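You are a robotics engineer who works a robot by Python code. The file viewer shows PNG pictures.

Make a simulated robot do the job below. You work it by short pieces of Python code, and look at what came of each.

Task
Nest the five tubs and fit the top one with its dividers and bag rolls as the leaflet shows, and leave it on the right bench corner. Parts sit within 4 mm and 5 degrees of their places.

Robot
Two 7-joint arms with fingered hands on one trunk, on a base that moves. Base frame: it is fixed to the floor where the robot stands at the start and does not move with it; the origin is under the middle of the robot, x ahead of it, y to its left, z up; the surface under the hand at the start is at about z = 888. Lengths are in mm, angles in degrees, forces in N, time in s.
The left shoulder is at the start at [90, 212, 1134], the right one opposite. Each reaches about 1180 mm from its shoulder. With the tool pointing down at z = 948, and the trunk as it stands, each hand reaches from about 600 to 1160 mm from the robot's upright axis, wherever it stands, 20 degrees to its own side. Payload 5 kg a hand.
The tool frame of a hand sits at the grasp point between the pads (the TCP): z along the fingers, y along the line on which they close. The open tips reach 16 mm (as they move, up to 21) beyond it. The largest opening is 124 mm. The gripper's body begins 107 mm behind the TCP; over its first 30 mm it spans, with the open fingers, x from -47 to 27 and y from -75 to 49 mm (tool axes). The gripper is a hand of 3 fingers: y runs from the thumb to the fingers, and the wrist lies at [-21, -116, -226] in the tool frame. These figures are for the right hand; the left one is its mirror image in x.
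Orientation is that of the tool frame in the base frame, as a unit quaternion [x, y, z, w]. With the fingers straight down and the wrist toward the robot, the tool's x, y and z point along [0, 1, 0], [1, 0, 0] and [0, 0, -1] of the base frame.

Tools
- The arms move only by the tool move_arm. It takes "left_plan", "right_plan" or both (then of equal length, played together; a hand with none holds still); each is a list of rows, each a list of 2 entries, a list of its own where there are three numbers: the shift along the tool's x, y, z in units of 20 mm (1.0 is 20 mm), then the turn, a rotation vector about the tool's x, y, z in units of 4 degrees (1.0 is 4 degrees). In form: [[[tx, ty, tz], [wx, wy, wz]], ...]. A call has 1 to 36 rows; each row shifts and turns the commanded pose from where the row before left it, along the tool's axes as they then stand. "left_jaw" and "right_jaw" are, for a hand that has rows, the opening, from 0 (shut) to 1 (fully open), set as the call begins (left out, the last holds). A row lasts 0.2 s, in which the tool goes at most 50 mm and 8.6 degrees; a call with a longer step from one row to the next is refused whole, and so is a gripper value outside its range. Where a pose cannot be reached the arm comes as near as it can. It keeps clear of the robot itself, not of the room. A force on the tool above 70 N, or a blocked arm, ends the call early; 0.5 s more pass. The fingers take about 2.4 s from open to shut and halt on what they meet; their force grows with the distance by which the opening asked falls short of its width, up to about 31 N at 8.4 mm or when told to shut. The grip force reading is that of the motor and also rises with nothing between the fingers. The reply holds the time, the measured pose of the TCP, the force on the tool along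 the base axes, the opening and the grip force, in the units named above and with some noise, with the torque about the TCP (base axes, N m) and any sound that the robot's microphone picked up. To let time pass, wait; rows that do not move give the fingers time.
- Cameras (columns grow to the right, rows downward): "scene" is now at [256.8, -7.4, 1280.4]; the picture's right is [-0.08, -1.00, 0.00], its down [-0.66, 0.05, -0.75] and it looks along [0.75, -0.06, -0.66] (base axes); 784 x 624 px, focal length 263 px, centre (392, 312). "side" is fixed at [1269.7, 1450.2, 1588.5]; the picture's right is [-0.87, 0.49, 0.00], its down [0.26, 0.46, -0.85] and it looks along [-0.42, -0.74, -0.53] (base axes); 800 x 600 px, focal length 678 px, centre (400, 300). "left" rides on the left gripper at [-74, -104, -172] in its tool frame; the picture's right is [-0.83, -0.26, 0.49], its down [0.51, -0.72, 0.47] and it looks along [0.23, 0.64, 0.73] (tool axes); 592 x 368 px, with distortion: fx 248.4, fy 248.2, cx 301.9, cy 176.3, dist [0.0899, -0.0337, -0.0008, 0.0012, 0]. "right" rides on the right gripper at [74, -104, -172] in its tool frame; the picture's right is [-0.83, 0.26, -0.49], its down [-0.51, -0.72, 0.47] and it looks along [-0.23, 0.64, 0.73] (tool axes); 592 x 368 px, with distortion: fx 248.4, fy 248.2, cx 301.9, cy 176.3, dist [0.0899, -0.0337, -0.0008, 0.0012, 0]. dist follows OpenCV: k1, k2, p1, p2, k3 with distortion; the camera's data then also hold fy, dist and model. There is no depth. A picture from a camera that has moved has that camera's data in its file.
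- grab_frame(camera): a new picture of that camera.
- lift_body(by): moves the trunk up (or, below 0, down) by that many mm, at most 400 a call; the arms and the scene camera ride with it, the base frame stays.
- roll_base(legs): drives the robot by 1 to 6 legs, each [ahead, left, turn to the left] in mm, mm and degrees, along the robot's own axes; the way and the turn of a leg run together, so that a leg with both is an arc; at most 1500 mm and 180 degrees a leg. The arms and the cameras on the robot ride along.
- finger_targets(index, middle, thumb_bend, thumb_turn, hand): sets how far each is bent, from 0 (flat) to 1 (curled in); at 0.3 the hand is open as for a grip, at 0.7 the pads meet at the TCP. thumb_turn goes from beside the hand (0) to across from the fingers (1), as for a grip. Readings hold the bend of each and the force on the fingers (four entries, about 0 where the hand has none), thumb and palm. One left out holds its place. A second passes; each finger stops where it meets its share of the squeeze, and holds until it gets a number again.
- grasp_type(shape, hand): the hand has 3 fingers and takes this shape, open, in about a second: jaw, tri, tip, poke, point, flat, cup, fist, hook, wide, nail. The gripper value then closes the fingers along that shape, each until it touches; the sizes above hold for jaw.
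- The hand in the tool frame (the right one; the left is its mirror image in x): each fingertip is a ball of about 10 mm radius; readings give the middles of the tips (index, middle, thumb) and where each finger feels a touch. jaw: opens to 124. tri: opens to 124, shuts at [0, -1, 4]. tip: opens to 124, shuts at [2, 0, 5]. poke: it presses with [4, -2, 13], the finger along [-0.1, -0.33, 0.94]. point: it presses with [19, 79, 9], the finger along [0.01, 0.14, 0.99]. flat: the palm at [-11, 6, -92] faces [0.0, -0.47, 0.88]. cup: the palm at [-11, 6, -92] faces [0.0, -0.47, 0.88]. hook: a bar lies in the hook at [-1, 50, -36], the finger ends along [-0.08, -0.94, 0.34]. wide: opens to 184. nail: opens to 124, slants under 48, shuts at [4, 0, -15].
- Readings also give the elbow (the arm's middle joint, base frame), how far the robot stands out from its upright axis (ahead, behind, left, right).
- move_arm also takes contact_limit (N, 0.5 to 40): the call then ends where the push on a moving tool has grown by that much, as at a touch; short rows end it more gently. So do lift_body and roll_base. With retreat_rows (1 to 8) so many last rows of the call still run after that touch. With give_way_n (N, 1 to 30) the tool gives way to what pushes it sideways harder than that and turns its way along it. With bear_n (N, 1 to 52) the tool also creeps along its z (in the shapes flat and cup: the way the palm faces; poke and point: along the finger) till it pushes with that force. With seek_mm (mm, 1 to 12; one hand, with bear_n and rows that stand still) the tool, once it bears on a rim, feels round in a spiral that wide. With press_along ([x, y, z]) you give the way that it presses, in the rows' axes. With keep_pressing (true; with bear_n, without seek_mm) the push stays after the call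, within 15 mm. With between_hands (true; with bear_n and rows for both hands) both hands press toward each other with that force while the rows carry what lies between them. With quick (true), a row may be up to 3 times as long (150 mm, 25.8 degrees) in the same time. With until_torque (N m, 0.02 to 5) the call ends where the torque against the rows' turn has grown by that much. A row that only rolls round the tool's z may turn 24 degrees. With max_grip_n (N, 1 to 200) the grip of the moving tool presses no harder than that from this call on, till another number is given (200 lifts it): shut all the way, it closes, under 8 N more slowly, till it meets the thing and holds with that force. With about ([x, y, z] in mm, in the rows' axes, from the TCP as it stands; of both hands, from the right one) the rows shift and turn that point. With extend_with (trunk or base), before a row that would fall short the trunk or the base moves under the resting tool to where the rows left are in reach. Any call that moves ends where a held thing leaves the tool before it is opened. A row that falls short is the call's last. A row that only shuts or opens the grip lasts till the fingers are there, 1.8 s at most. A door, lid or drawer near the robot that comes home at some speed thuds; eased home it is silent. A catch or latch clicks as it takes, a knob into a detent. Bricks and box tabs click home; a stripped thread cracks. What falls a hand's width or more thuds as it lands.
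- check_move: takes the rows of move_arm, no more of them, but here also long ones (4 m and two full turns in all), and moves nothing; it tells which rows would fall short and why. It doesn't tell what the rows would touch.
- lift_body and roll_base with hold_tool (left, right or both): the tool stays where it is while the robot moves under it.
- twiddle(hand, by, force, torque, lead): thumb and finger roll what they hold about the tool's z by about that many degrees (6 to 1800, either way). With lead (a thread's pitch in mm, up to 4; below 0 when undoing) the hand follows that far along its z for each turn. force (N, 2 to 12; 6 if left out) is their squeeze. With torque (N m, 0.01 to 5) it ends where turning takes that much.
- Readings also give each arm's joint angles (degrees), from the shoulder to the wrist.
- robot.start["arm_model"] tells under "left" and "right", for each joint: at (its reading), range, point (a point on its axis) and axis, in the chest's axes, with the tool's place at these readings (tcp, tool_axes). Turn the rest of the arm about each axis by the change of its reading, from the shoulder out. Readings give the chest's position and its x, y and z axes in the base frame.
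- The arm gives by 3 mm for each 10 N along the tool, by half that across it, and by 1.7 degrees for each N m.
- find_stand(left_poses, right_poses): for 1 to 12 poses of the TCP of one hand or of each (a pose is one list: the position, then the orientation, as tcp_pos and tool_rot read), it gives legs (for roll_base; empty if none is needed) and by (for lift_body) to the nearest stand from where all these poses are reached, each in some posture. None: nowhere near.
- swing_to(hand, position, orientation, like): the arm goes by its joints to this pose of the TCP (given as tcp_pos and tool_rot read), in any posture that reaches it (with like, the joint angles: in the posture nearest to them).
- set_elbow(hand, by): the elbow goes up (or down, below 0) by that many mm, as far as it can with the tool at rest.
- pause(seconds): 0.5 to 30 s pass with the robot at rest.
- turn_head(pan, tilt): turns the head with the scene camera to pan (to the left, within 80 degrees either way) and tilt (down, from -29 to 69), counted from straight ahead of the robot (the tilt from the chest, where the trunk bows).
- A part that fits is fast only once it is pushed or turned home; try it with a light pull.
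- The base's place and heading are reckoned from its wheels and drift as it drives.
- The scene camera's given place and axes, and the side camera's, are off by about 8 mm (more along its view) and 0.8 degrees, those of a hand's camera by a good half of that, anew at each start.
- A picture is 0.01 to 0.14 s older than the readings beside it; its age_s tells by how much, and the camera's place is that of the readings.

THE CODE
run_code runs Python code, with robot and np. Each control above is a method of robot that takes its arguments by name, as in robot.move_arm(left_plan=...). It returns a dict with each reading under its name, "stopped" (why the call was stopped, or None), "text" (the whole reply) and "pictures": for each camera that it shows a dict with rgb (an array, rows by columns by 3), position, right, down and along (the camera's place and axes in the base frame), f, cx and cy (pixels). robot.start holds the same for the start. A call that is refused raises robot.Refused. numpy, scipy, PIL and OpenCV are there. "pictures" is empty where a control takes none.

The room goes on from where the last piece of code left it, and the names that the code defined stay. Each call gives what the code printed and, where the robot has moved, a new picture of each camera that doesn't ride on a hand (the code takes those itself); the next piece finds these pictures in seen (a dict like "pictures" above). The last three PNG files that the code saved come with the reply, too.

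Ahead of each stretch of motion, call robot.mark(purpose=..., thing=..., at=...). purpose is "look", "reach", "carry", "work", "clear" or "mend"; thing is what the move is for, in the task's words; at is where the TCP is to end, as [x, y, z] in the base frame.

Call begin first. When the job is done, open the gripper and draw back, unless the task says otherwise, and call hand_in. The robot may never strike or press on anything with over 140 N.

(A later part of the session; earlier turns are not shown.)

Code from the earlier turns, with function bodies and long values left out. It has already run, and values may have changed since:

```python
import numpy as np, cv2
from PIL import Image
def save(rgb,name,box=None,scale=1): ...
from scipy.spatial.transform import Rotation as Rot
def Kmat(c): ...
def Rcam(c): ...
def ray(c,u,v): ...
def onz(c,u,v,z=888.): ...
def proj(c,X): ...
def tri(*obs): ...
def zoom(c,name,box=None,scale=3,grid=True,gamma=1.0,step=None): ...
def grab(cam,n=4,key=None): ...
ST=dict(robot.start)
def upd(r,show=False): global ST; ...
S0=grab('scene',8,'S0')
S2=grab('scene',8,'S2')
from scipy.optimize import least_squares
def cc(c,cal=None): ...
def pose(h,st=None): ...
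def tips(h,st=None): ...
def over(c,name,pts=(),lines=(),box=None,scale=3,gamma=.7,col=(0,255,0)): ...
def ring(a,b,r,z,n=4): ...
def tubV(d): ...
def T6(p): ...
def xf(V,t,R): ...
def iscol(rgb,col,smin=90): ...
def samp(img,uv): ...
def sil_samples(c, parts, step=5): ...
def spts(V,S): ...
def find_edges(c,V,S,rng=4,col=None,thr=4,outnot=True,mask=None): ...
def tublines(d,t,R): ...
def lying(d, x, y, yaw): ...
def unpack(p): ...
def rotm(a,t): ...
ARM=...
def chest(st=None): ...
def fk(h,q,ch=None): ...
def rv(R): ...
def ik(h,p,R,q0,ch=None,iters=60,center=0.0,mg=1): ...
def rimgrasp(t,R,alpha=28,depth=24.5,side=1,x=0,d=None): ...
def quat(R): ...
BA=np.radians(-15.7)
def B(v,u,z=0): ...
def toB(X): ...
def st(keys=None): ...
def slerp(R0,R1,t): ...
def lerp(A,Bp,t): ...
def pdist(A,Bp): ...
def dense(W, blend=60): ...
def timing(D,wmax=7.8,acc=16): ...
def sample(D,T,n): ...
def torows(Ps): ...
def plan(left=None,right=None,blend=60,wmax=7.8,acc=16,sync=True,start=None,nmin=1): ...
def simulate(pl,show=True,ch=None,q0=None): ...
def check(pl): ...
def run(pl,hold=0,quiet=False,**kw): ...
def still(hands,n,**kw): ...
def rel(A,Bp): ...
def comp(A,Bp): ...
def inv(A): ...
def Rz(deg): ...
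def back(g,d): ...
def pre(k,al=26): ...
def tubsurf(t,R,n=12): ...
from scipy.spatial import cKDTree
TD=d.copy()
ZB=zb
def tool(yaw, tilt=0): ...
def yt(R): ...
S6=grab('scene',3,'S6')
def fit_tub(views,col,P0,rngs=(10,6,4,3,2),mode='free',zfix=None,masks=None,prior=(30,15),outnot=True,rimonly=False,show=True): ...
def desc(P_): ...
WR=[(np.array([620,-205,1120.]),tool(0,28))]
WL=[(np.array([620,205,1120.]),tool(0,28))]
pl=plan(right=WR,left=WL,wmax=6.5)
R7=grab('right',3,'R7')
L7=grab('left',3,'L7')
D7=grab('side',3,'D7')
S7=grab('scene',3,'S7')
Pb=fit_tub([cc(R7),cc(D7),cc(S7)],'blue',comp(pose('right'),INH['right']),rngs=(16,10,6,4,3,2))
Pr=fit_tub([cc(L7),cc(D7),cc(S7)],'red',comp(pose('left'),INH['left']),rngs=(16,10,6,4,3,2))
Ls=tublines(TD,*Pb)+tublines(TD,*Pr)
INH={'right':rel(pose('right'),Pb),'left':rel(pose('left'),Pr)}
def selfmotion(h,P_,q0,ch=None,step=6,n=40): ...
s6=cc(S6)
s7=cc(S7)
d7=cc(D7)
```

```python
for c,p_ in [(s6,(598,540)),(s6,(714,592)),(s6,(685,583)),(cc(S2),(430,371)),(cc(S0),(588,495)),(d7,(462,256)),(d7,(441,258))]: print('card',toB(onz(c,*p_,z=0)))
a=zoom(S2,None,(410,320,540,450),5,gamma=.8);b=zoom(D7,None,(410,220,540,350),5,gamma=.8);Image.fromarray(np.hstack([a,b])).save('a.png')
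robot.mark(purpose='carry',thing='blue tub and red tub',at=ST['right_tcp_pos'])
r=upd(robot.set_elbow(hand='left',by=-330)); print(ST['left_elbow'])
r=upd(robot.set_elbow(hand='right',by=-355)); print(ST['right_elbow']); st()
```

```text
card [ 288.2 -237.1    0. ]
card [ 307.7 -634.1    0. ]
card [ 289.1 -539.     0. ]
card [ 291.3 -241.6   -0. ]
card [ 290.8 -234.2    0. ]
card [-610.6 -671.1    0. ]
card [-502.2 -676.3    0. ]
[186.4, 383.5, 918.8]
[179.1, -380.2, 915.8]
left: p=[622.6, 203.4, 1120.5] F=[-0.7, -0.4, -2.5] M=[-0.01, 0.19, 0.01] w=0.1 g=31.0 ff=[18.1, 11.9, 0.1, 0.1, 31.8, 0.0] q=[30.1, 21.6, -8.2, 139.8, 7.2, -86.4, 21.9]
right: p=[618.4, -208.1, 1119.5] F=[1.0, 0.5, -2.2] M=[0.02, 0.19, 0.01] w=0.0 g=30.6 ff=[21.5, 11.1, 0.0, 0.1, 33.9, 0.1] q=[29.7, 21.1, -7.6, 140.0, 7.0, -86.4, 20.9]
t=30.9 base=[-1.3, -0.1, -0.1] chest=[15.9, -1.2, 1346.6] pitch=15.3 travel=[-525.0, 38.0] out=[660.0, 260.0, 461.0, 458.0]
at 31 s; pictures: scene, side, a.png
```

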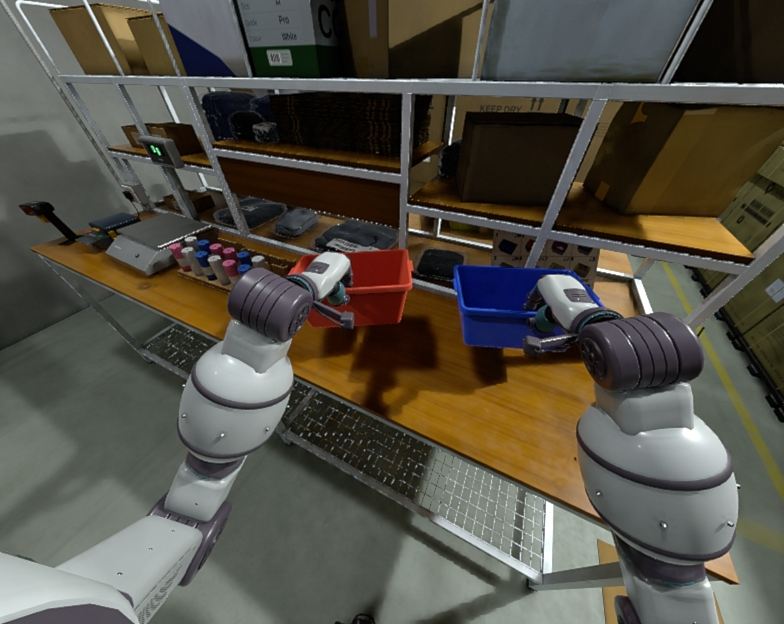

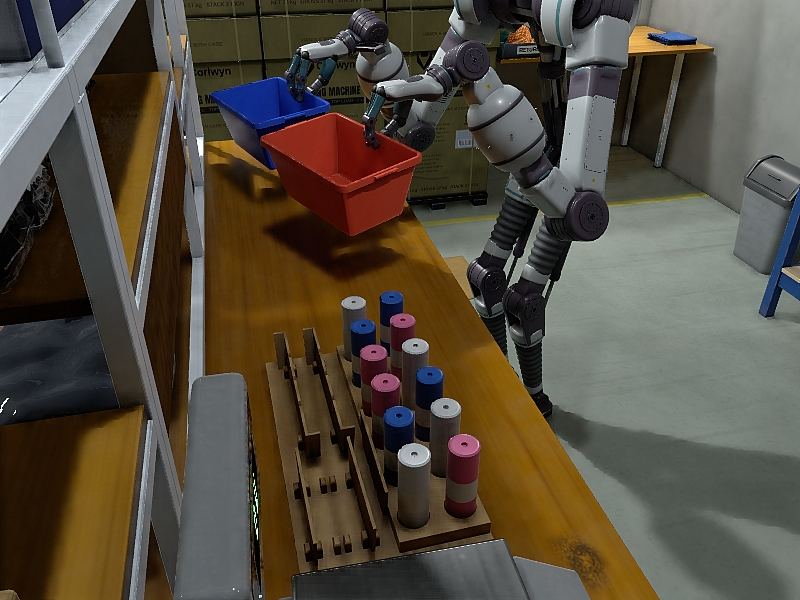

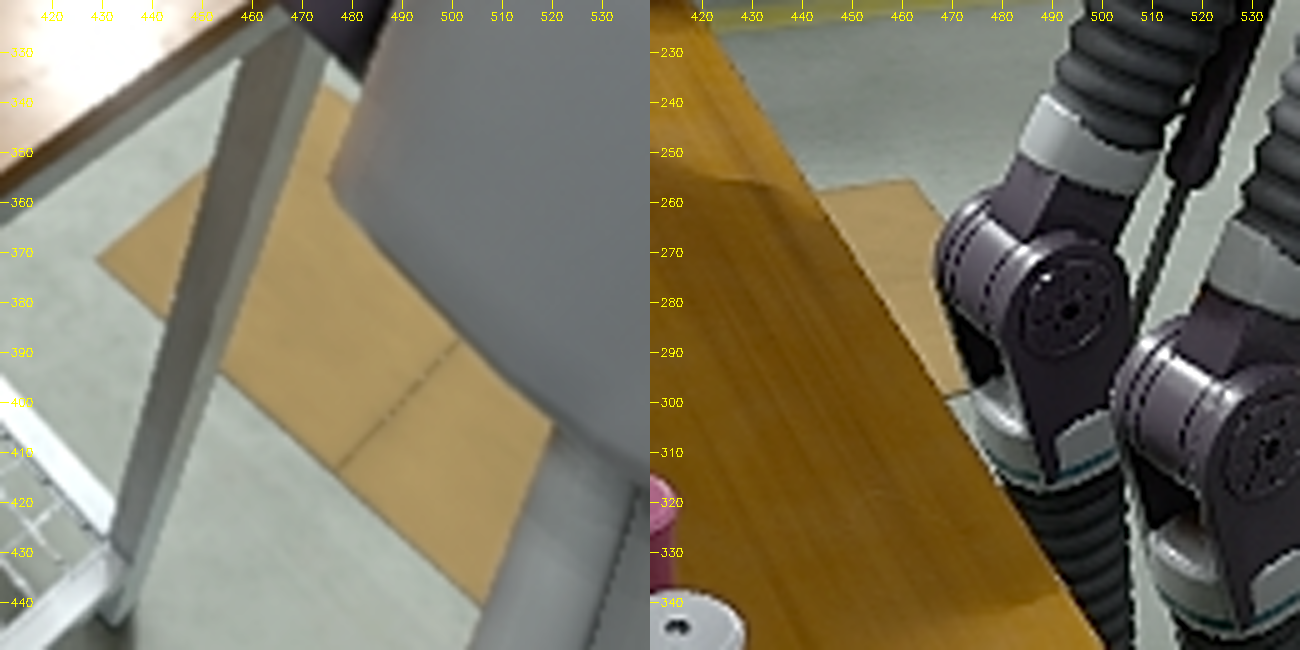

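```python
R8=grab('right',3,'R8');L8=grab('left',3,'L8');D8=grab('side',3,'D8');S8=grab('scene',3,'S8')
Pb=fit_tub([cc(R8),cc(D8),cc(S8)],'blue',comp(pose('right'),INH['right']),rngs=(10,6,4,3,2));Pr=fit_tub([cc(L8),cc(D8),cc(S8)],'red',comp(pose('left'),INH['left']),rngs=(24,20,16,10,6,4,3,2))
print(desc(Pb),desc(Pr)); print(ST['left_fingertips'],ST['right_fingertips'])
for h,P_ in(('left',Pr),('right',Pb)): print(h,'tips in tub',xf(tips(h),*inv(P_)))
Ls=tublines(TD,*Pb)+tublines(TD,*Pr)
over(cc(R8),'a.png',(),Ls,scale=2);over(cc(L8),'b.png',(),Ls,scale=2);over(cc(D8),'c.png',(),Ls,box=(200,20,470,240),scale=4)
```

```text
blue n [160, 11, 40] med 0.53 dx [-0.   2.5  0.1 -0.2 -0.1  0.6]
red n [99, 74, 30] med 0.51 dx [-2.4 16.8 -0.7 -0.8 -0.4  9.9]
t=[ 702.3 -205.9  998.4] Xhead=94.3 Xslope=-1.0 Yslope=4.9 Zz=1.00 t=[ 703.9  210.3 1000.2] Xhead=100.9 Xslope=-3.4 Yslope=5.5 Zz=0.99
[[-3.7, 8.6, 4.5], [13.9, 7.0, 3.1], [-0.6, -7.6, 2.4]] [[8.9, 5.2, 5.5], [-14.8, 7.3, 4.0], [0.5, -10.4, 3.3]]
left tips in tub [[ -4.   83.5 112.8]
 [ 13.6  82.4 114.4]
 [  2.2  97.4 106. ]]
right tips in tub [[ 10.4  85.8 112.1]
 [-13.4  86.6 113.9]
 [  3.2 100.6 105.2]]
at 31 s; pictures: a.png, b.png, c.png
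```

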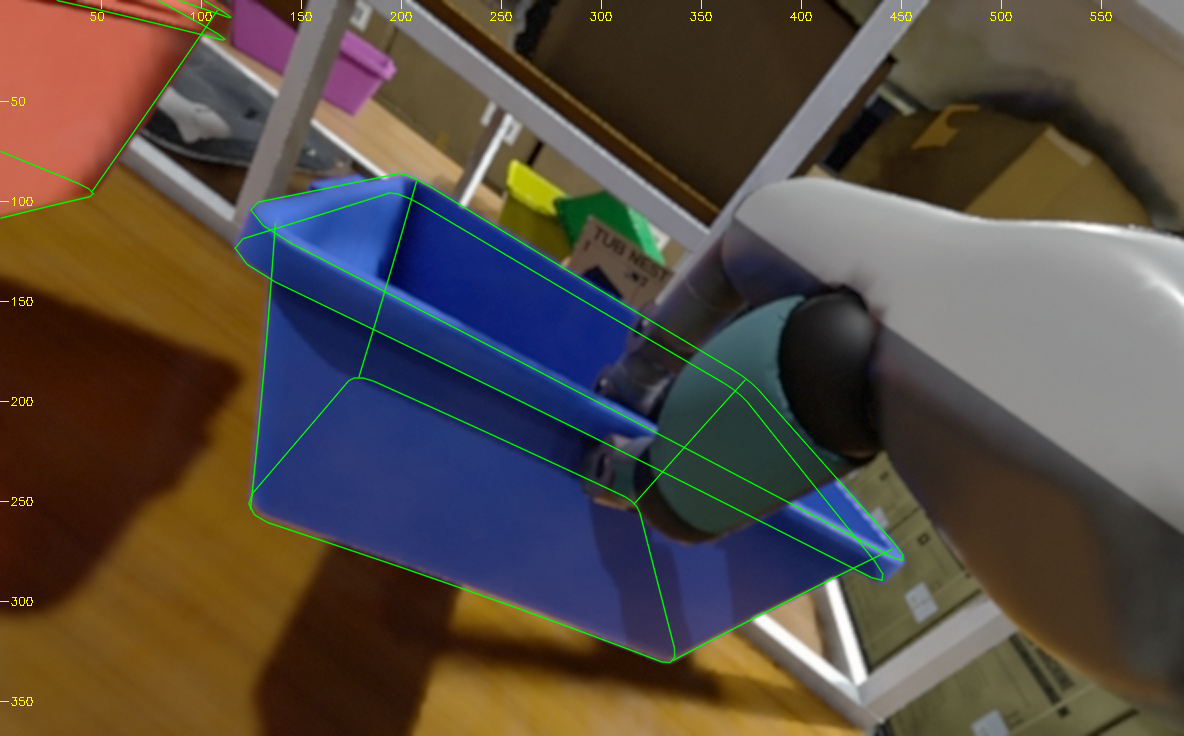

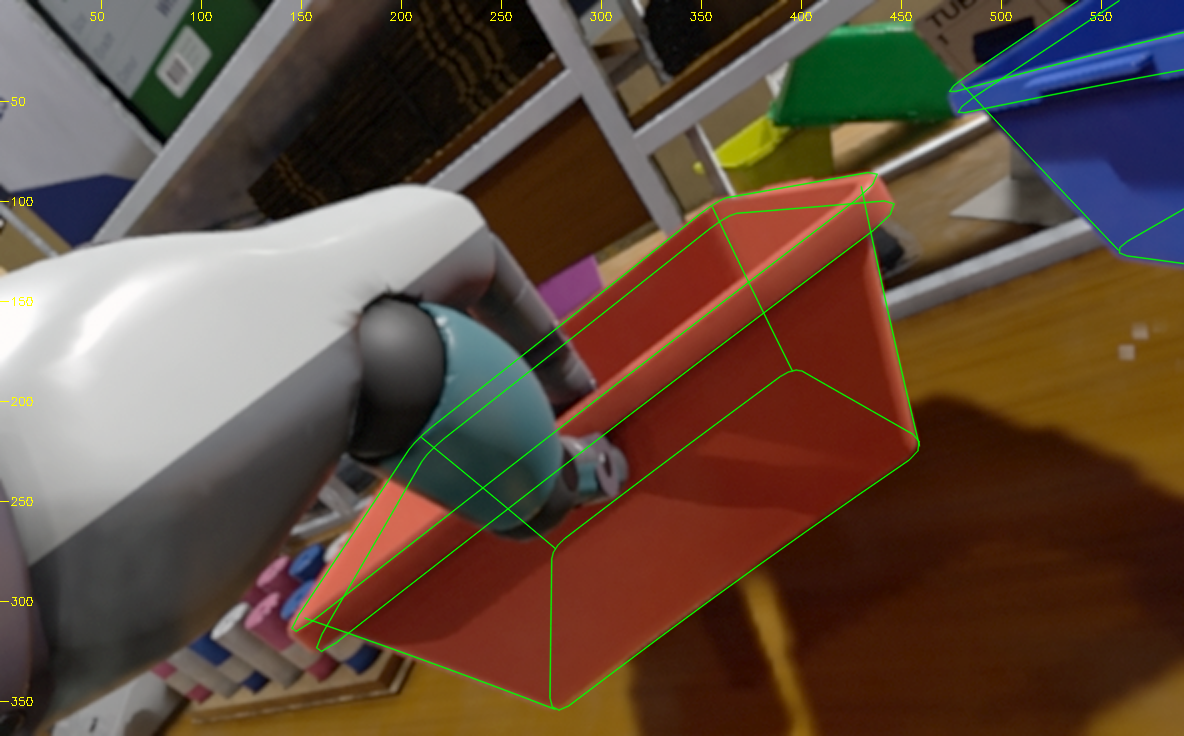

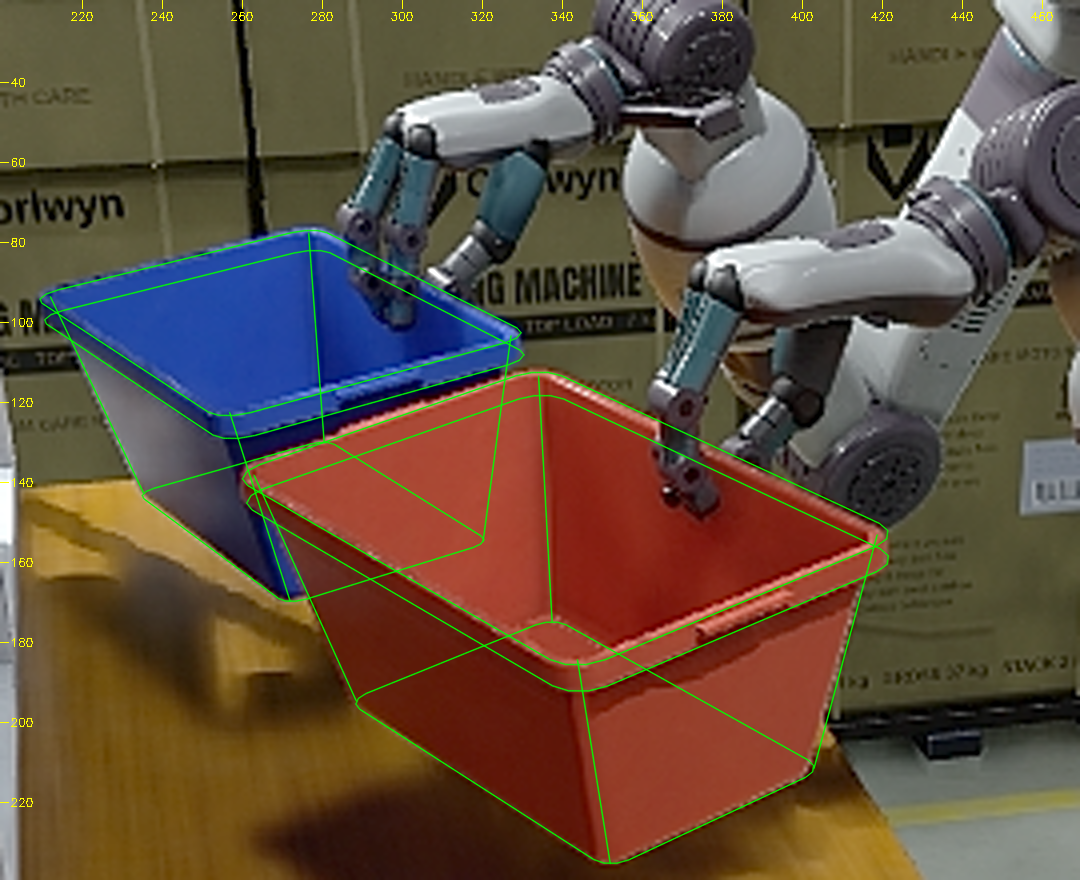

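```python
INH={'right':rel(pose('right'),Pb),'left':rel(pose('left'),Pr)}
def base(st=None):
    x,y,h=(st or ST)['robot x, y, heading']; return np.array([x,y,0.]),Rz(h)
def legto(A,Bp):
    # A,B: (x,y,heading) ; constant-twist leg
    th=np.radians((Bp[2]-A[2]+180)%360-180); d=(Rz(-A[2])@np.array([Bp[0]-A[0],Bp[1]-A[1],0]))[:2]
    if abs(th)>1e-4:
        V=np.array([[np.sin(th),-(1-np.cos(th))],[1-np.cos(th),np.sin(th)]])/th; d=np.linalg.solve(V,d)
    return [round(float(d[0]),1),round(float(d[1]),1),round(float(np.degrees(th)),2)]
def bpose(v,u,h): X=B(v,u); return (X[0],X[1],h+np.degrees(BA))
def drive(goals,purpose,thing,hand='right',**kw):
    A=tuple(ST['robot x, y, heading']); legs=[]
    for g in goals: legs.append(legto(A,g)); A=g
    end=comp((np.array([A[0],A[1],0]),Rz(A[2])),rel(base(),pose(hand)))[0]
    robot.mark(purpose=purpose,thing=thing,at=(pose(hand)[0] if kw.get('hold_tool') else end).round(0).tolist())
    print('legs',legs); r=upd(robot.roll_base(legs=legs,**kw))
    ex=[l for l in r['text'].split('\n') if not any(l.startswith(s) for s in('clock','left_','right_','trunk','robot x','stands','chest','head pan','left joints','right joints'))]
    print(ex,'goal',np.round(A,1),'got',ST['robot x, y, heading']); return r
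r=drive([bpose(-500,-612,0)],'carry','blue tub and red tub'); st(); print(ST['left_fingertips'],ST['right_fingertips'])
S9=grab('scene',4,'S9');D9=grab('side',3,'D9')
BENCH=[[B(0,2400,ZB),B(0,0,ZB),B(1445,0,ZB),B(1445,2400,ZB)],[B(-900,-1235,0),B(3500,-1235,0)]]
over(cc(S9),'a.png',lines=BENCH,scale=1.7)
```

```text
legs [[-222.0, -1032.1, -15.6]]
[] goal [-362.  -988.9  -15.7] got [-367.7, -1035.2, -15.1]
left: p=[285.7, -996.5, 1119.7] F=[-0.4, -1.1, -2.2] M=[0.04, 0.18, -0.01] w=0.1 g=30.5 ff=[19.4, 11.7, 0.1, 0.1, 31.4, 0.0] q=[30.1, 21.6, -8.3, 139.8, 7.0, -86.3, 21.8]
right: p=[177.6, -1394.0, 1120.1] F=[0.3, -0.2, -2.2] M=[0.04, 0.21, 0.04] w=0.0 g=31.2 ff=[22.6, 10.2, 0.1, 0.0, 34.1, 0.1] q=[29.7, 21.2, -7.6, 140.0, 7.0, -86.4, 20.9]
t=40.5 base=[-367.7, -1035.2, -15.1] chest=[-352.8, -1037.3, 1346.3] pitch=15.3 travel=[-525.0, 38.0] out=[660.0, 260.0, 462.0, 458.0]
[[-7.2, 8.4, 4.5], [14.6, 7.6, 3.4], [0.1, -8.6, 3.0]] [[7.0, 5.6, 4.9], [-14.8, 7.3, 4.0], [0.5, -10.4, 3.3]]
at 41 s; pictures: scene, side, a.png
```

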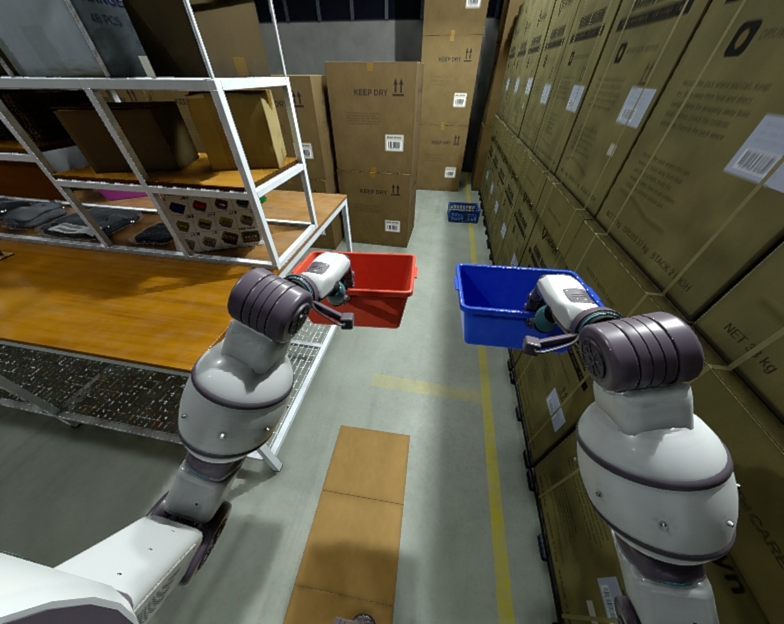

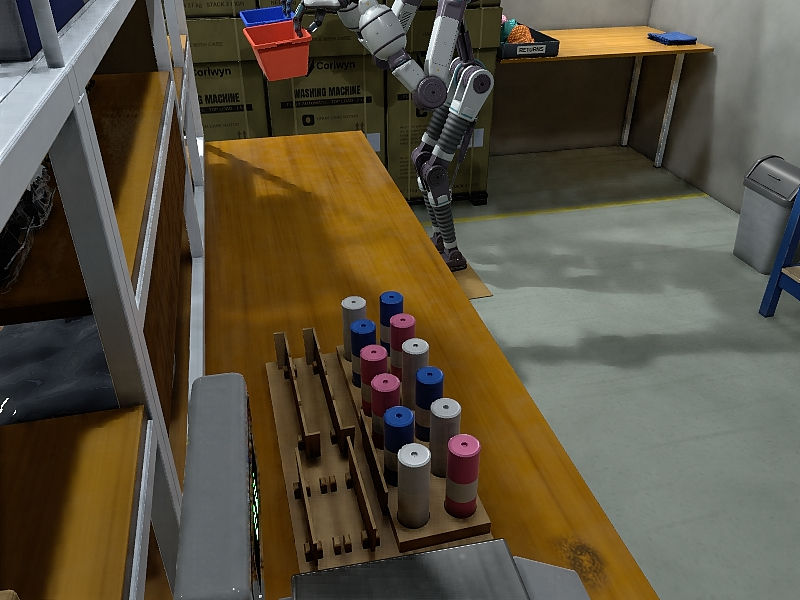

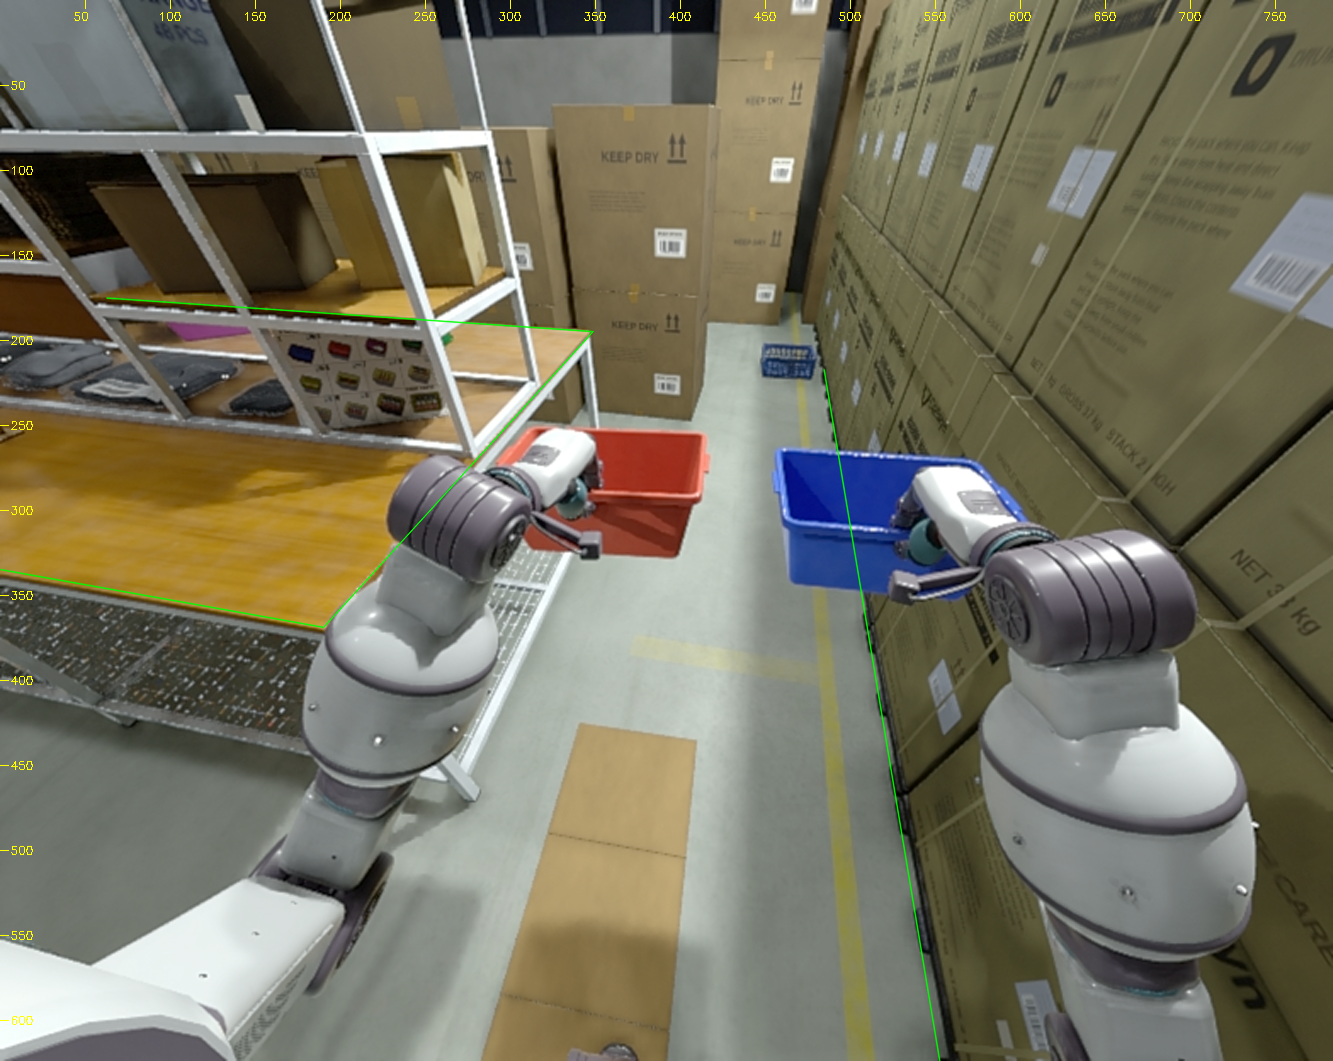

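```python
s9=cc(S9)
for n,p_ in [('box1',(407,246)),('box1',(352,242)),('box1back',(415,222)),('box2',(335,248)),('crate',(449,222)),('crate',(479,222)),('box3',(416,189))]: print(n,toB(onz(s9,*p_,z=0)))
S9=grab('scene',12,'S9')
zoom(S9,'a.png',(150,185,280,260),10,gamma=.7); zoom(S9,'b.png',(270,50,500,270),4,gamma=.7)
print(toB(base()[0]))
```

```text
box1 [2448.7 -292.9    0. ]
box1 [2420.2  367.5    0. ]
box1back [3127.6 -302.7    0. ]
box2 [2243.6  517.1    0. ]
crate [3215.8 -755.9    0. ]
crate [ 3293.7 -1156.2     0. ]
box3 [4481.5 -152.     0. ]
[-493.  -658.2    0. ]
at 41 s; pictures: a.png, b.png
```

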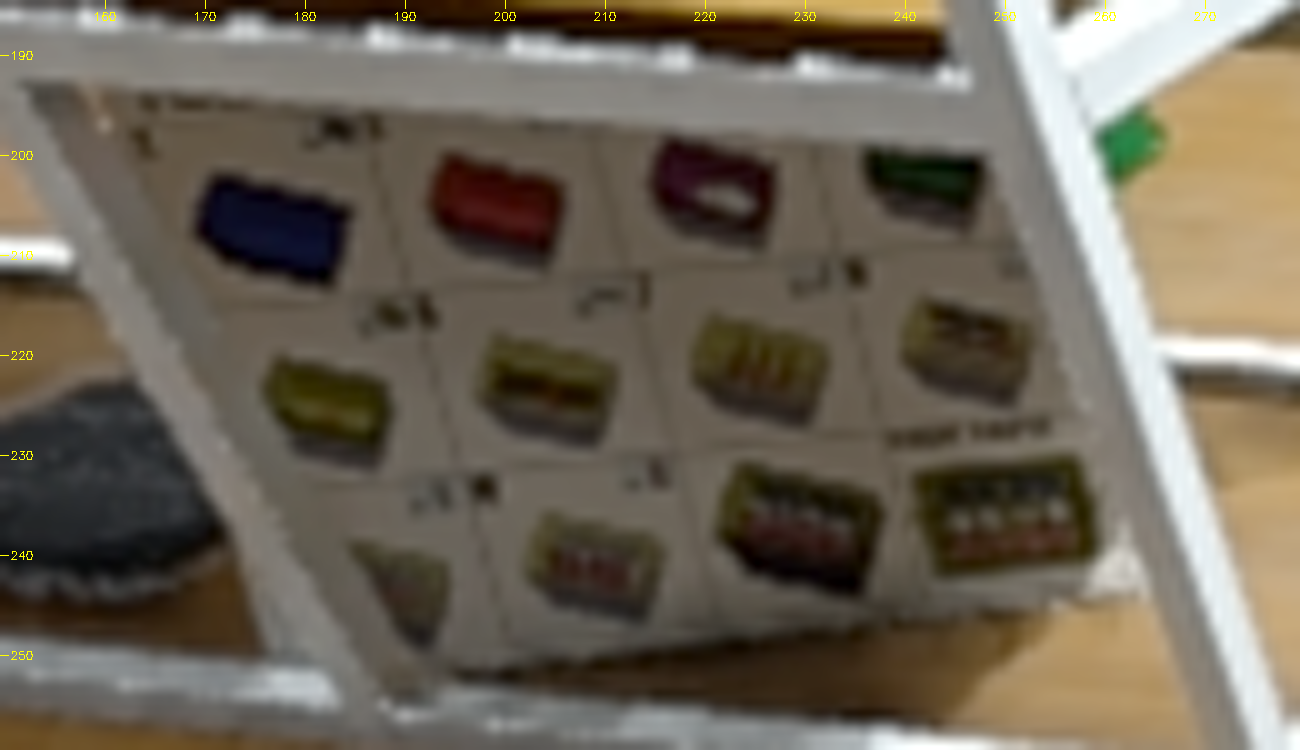

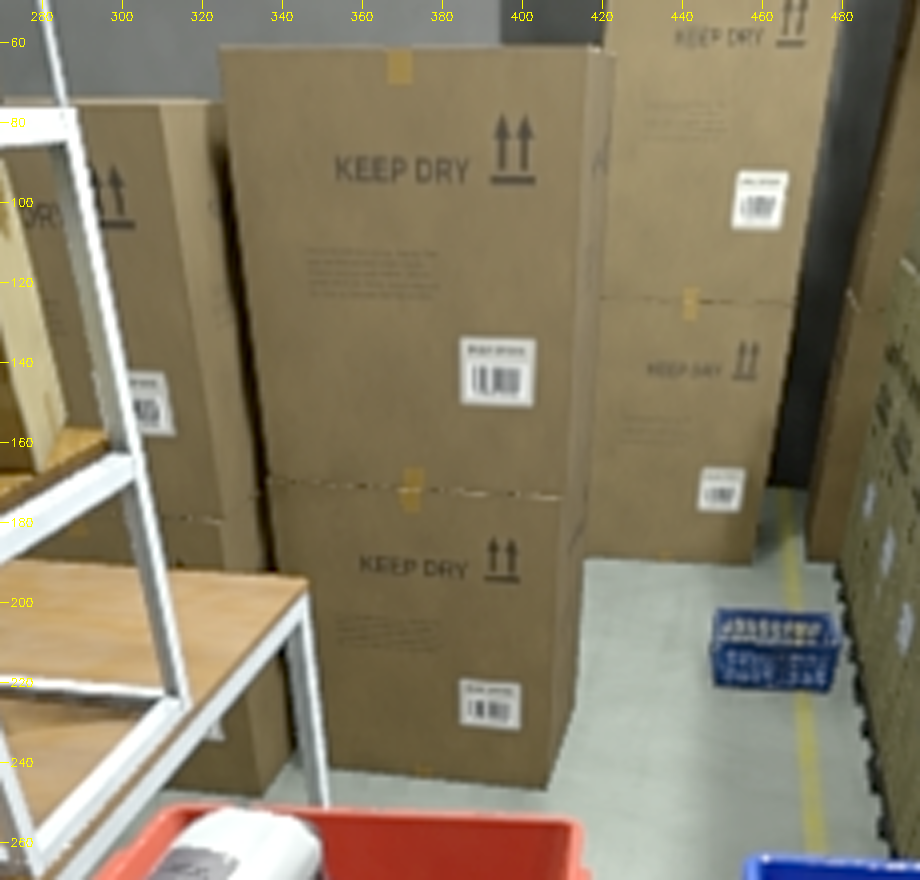

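```python
r=drive([bpose(430,-635,0),bpose(1350,-625,0)],'carry','blue tub and red tub')
robot.mark(purpose='look',thing='magenta, green and yellow tubs',at=ST['left_tcp_pos'])
r=upd(robot.turn_head(pan=65,tilt=32)); st(); print(toB(base()[0]))
S10=grab('scene',6,'S10')
over(cc(S10),'a.png',lines=BENCH,scale=1.7)
```

```text
legs [[923.1, 18.3, -0.6], [920.0, 10.0, 0.0]]
[] goal [ 1415.5 -1502.    -15.7] got [1423.3, -1490.9, -15.3]
left: p=[2079.2, -1458.3, 1120.9] F=[-0.5, 0.6, -2.7] M=[0.06, 0.23, -0.04] w=0.1 g=30.8 ff=[19.9, 12.5, 0.1, 0.0, 32.7, 0.1] q=[30.1, 21.6, -8.3, 139.8, 7.1, -86.3, 21.8]
right: p=[1970.3, -1853.1, 1119.0] F=[0.0, 0.6, -2.2] M=[0.09, 0.21, -0.01] w=0.0 g=31.4 ff=[21.0, 10.2, 0.1, 0.1, 32.6, 0.0] q=[29.7, 21.2, -7.6, 140.0, 7.0, -86.4, 20.9]
t=51.3 base=[1422.8, -1490.7, -15.3] chest=[1442.1, -1494.4, 1346.5] pitch=15.3 travel=[-525.0, 38.0] out=[660.0, 260.0, 462.0, 458.0]
[1354.  -612.2    0. ]
at 51 s; pictures: scene, side, a.png
```

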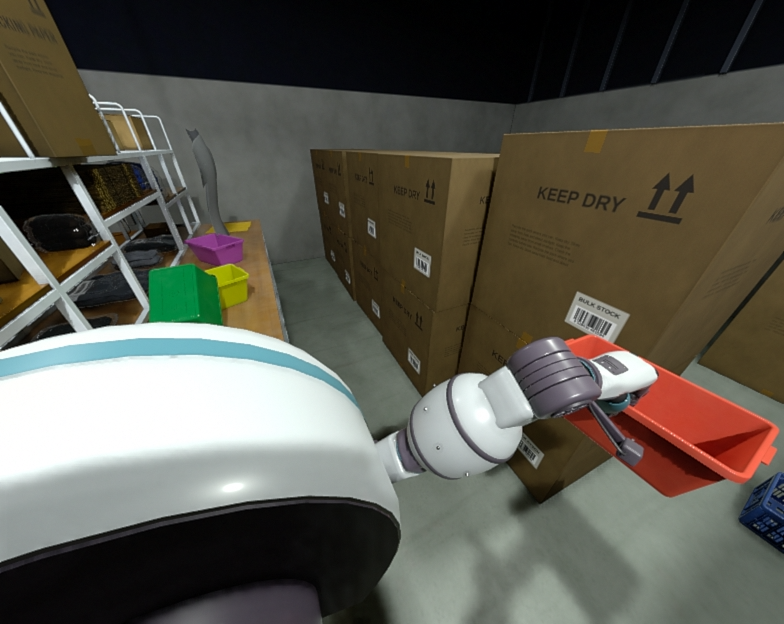

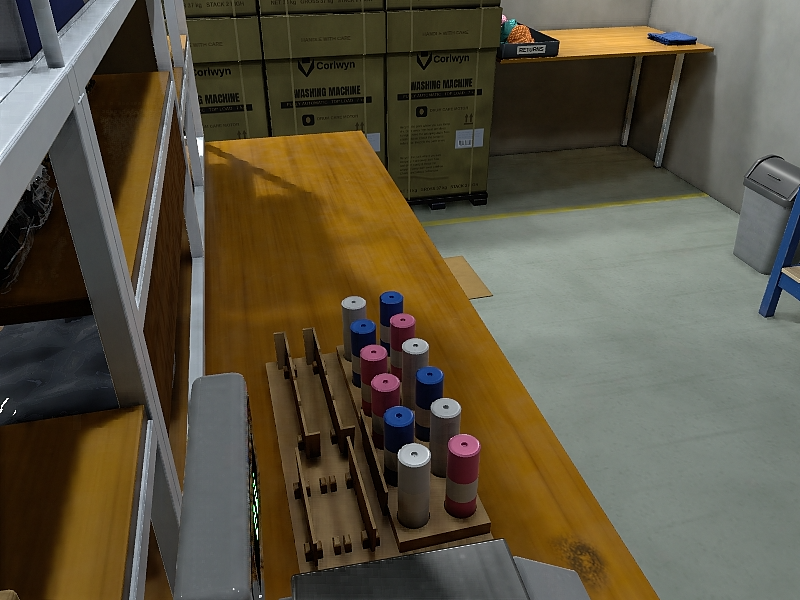

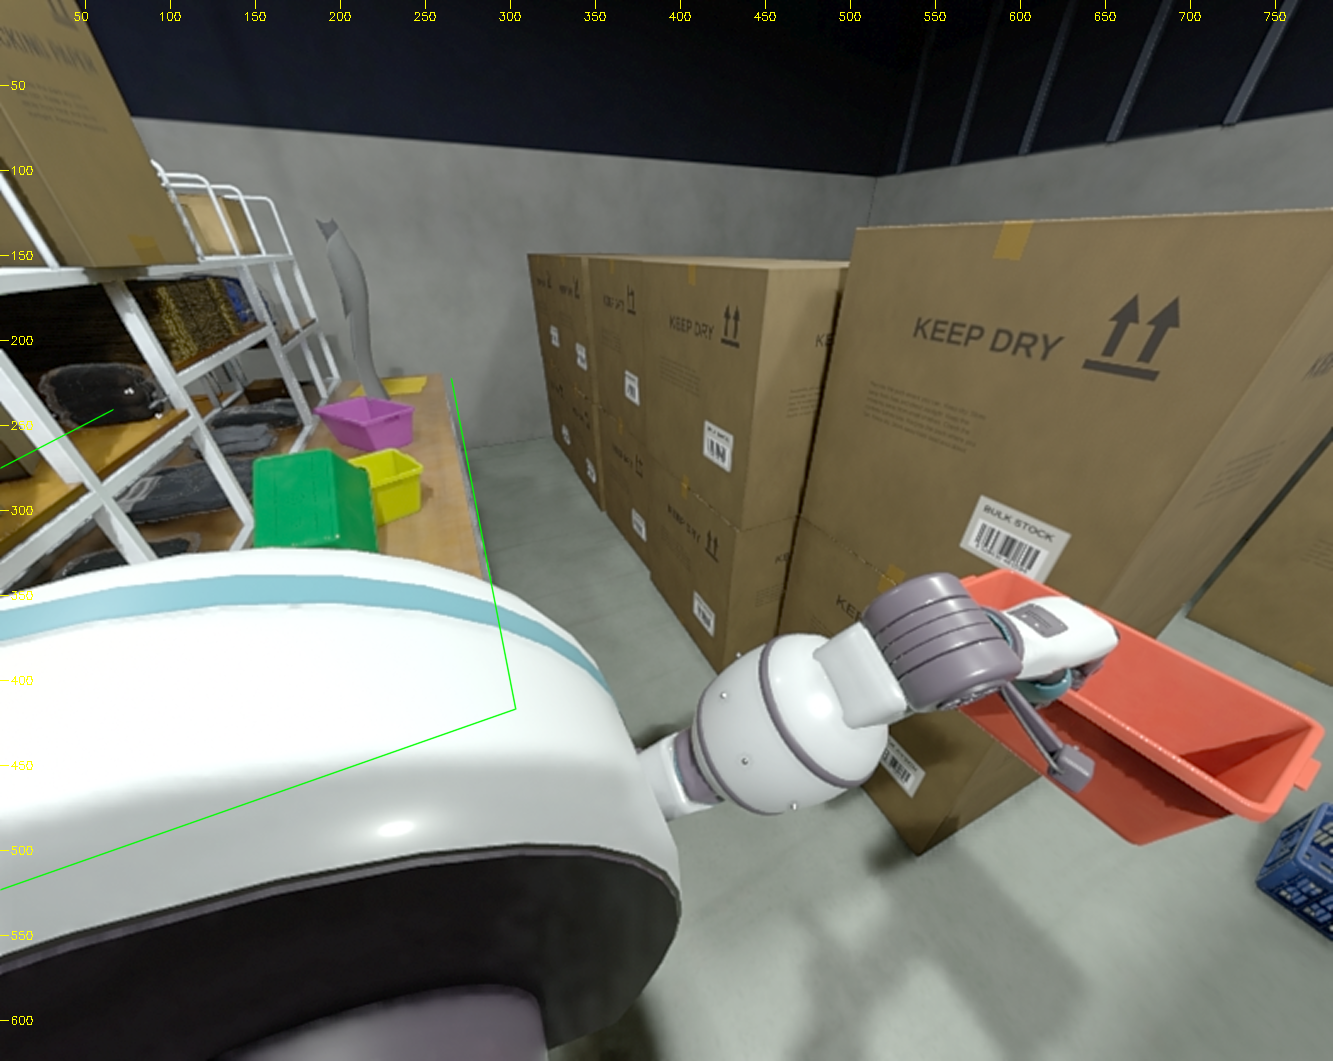

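```python
s10=cc(S10)
for n,p_ in [('box1',(540,502)),('box1',(508,462)),('box1side',(608,458)),('box2',(424,396)),('box2',(383,340)),('box3',(355,300)),('box3',(326,258))]: print(n,toB(onz(s10,*p_,z=0)))
for n,p_ in [('edge',(260,221)),('edge',(285,341)),('rail',(143,310)),('rail',(186,248)),('yel',(228,306)),('yel',(246,301)),('mag',(218,266)),('mag',(241,261)),('mag',(198,259))]: print(n,toB(onz(s10,*p_,z=ZB)))
zoom(S10,'a.png',(120,200,300,350),7,gamma=.8)
```

```text
box1 [2413.8 -279.3    0. ]
box1 [2416.5  -62.     0. ]
box1side [2959.4 -284.5   -0. ]
box2 [2218.4  540.8    0. ]
box2 [2200.4 1256.1    0. ]
box3 [2193.3 2077.4    0. ]
box3 [2186.1 3563.1    0. ]
edge [1403.7 2451.5  889.3]
edge [1434.7  368.4  889.3]
rail [871.5 870.  889.3]
rail [ 890.3 1797.   889.3]
yel [1219.9  750.6  889.3]
yel [1295.6  767.4  889.3]
mag [1133.1 1316.8  889.3]
mag [1260.5 1350.7  889.3]
mag [1002.6 1506.   889.3]
at 51 s; pictures: a.png
```

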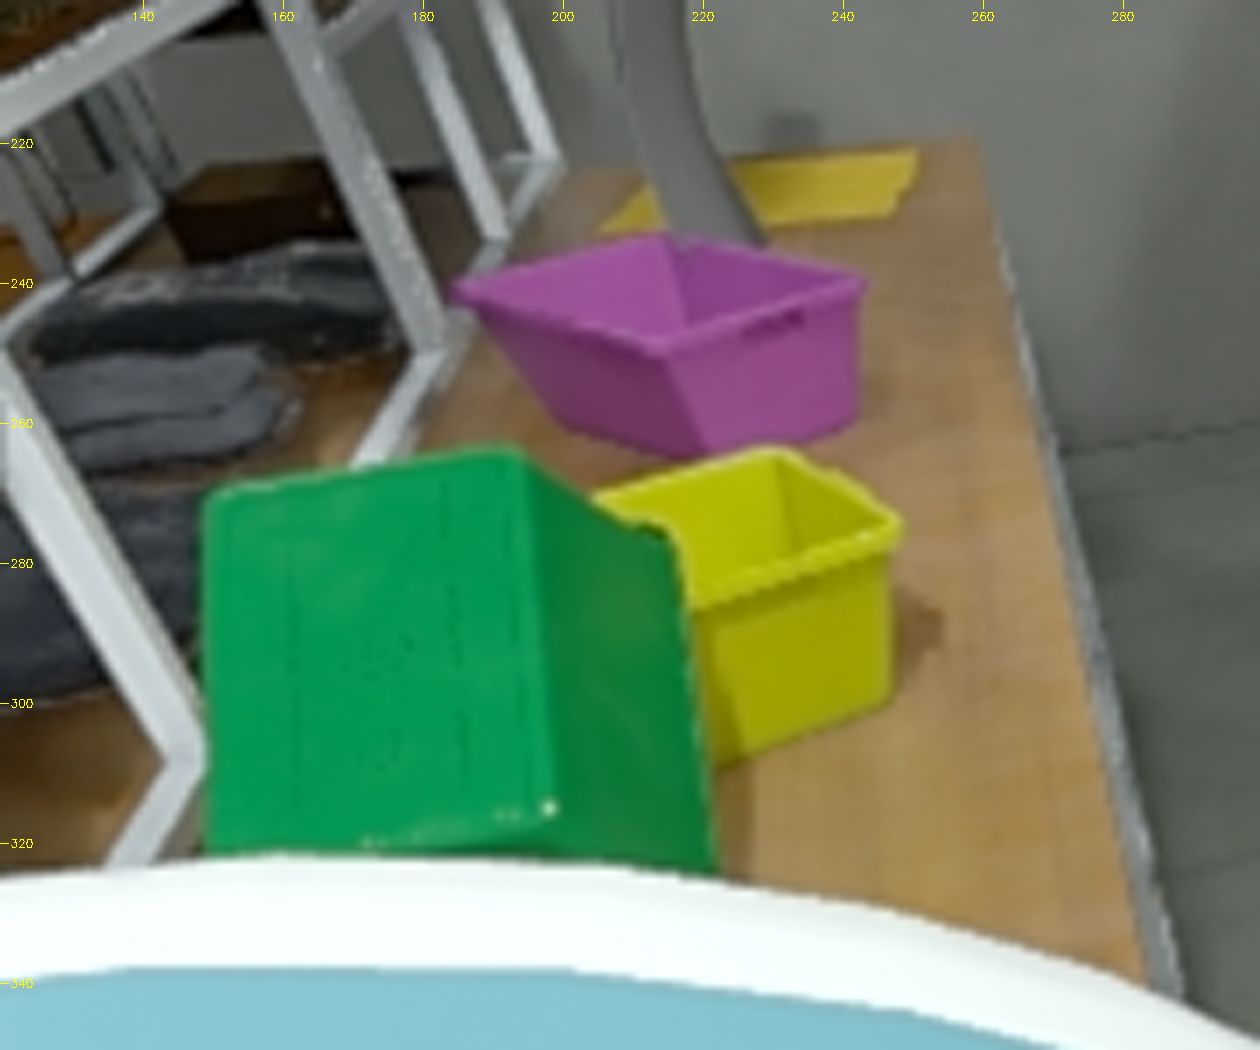

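```python
def rectd(Pv,v0,v1,u0,u1):
    dv=np.maximum(np.maximum(v0-Pv[:,0],Pv[:,0]-v1),0);du=np.maximum(np.maximum(u0-Pv[:,1],Pv[:,1]-u1),0); return np.hypot(dv,du).min()
OBS={'box1':(2414,3000,-280,540),'box2':(2200,3000,540,4000),'pallets':(-1000,4000,-3000,-1230),'rack':(510,905,-5,2500),'bench':(0,1440,-5,2500)}
def outline(x0,x1,y0,y1): 
    c=np.array([[x0,y0],[x1,y0],[x1,y1],[x0,y1],[x0,y0]],float); return np.vstack([np.linspace(c[i],c[i+1],20) for i in range(4)])
def sweep(path,hi,lo):
    res={k:1e9 for k in OBS}
    for A,Bq in zip(path[:-1],path[1:]):
        a,l,th=legto(A,Bq); Pq=np.array(A,float)
        for i in range(50):
            Pq[:2]+=(Rz(Pq[2]+th/100)@[a/50,l/50,0])[:2]; Pq[2]+=th/50
            for k,o in OBS.items():
                F=lo if k=='bench' else np.vstack([hi,lo]); W=F@Rz(Pq[2])[:2,:2].T+Pq[:2]
                res[k]=min(res[k],rectd(W,*o))
    return {k:round(v) for k,v in res.items()}
HI=outline(300,820,-370,385); LO=np.vstack([outline(-260,260,-200,200),outline(-80,260,-462,462)])
print(sweep([(1354,-612,0.4),(1560,-630,95)],HI,LO)); print(sweep([(1560,-630,95),(1880,-520,180),(1835,1000,180)],HI,LO))
r=drive([bpose(1560,-630,95)],'carry','blue tub and red tub')
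robot.mark(purpose='look',thing='magenta, green and yellow tubs',at=ST['left_tcp_pos'])
r=upd(robot.turn_head(pan=10,tilt=35)); st(); print(toB(base()[0]))
S11=grab('scene',6,'S11');L11=grab('left',4,'L11');R11=grab('right',4,'R11')
over(cc(S11),'a.png',lines=BENCH,box=(200,170,520,400),scale=4); zoom(L11,'b.png',None,2,gamma=.8)
```

```text
{'box1': 138, 'box2': 453, 'pallets': 124, 'rack': 200, 'bench': 117}
{'box1': 275, 'box2': 86, 'pallets': 175, 'rack': 68, 'bench': 135}
legs [[140.9, -184.7, 94.6]]
['cut short: leg 1'] goal [ 1616.3 -1563.6    79.3] got [1620.7, -1561.5, 77.8]
left: p=[1548.3, -913.7, 1120.4] F=[0.0, -0.4, -1.6] M=[-0.24, 0.07, 0.01] w=0.1 g=30.6 ff=[15.1, 10.9, 0.1, 0.1, 26.0, 0.0] q=[30.1, 21.6, -8.3, 139.8, 7.1, -86.3, 21.8]
right: p=[1951.2, -998.6, 1118.7] F=[-0.1, -0.2, -1.9] M=[-0.18, 0.04, -0.03] w=0.0 g=31.1 ff=[20.4, 9.3, 0.1, 0.0, 31.0, 0.0] q=[29.8, 21.2, -7.8, 139.9, 6.8, -86.6, 20.9]
t=58.0 base=[1620.7, -1561.5, 77.8] chest=[1623.9, -1547.1, 1346.6] pitch=15.3 travel=[-525.0, 38.0] out=[661.0, 260.0, 462.0, 458.0]
[1563.6 -626.8    0. ]
at 58 s; pictures: scene, side, a.png, b.png
```

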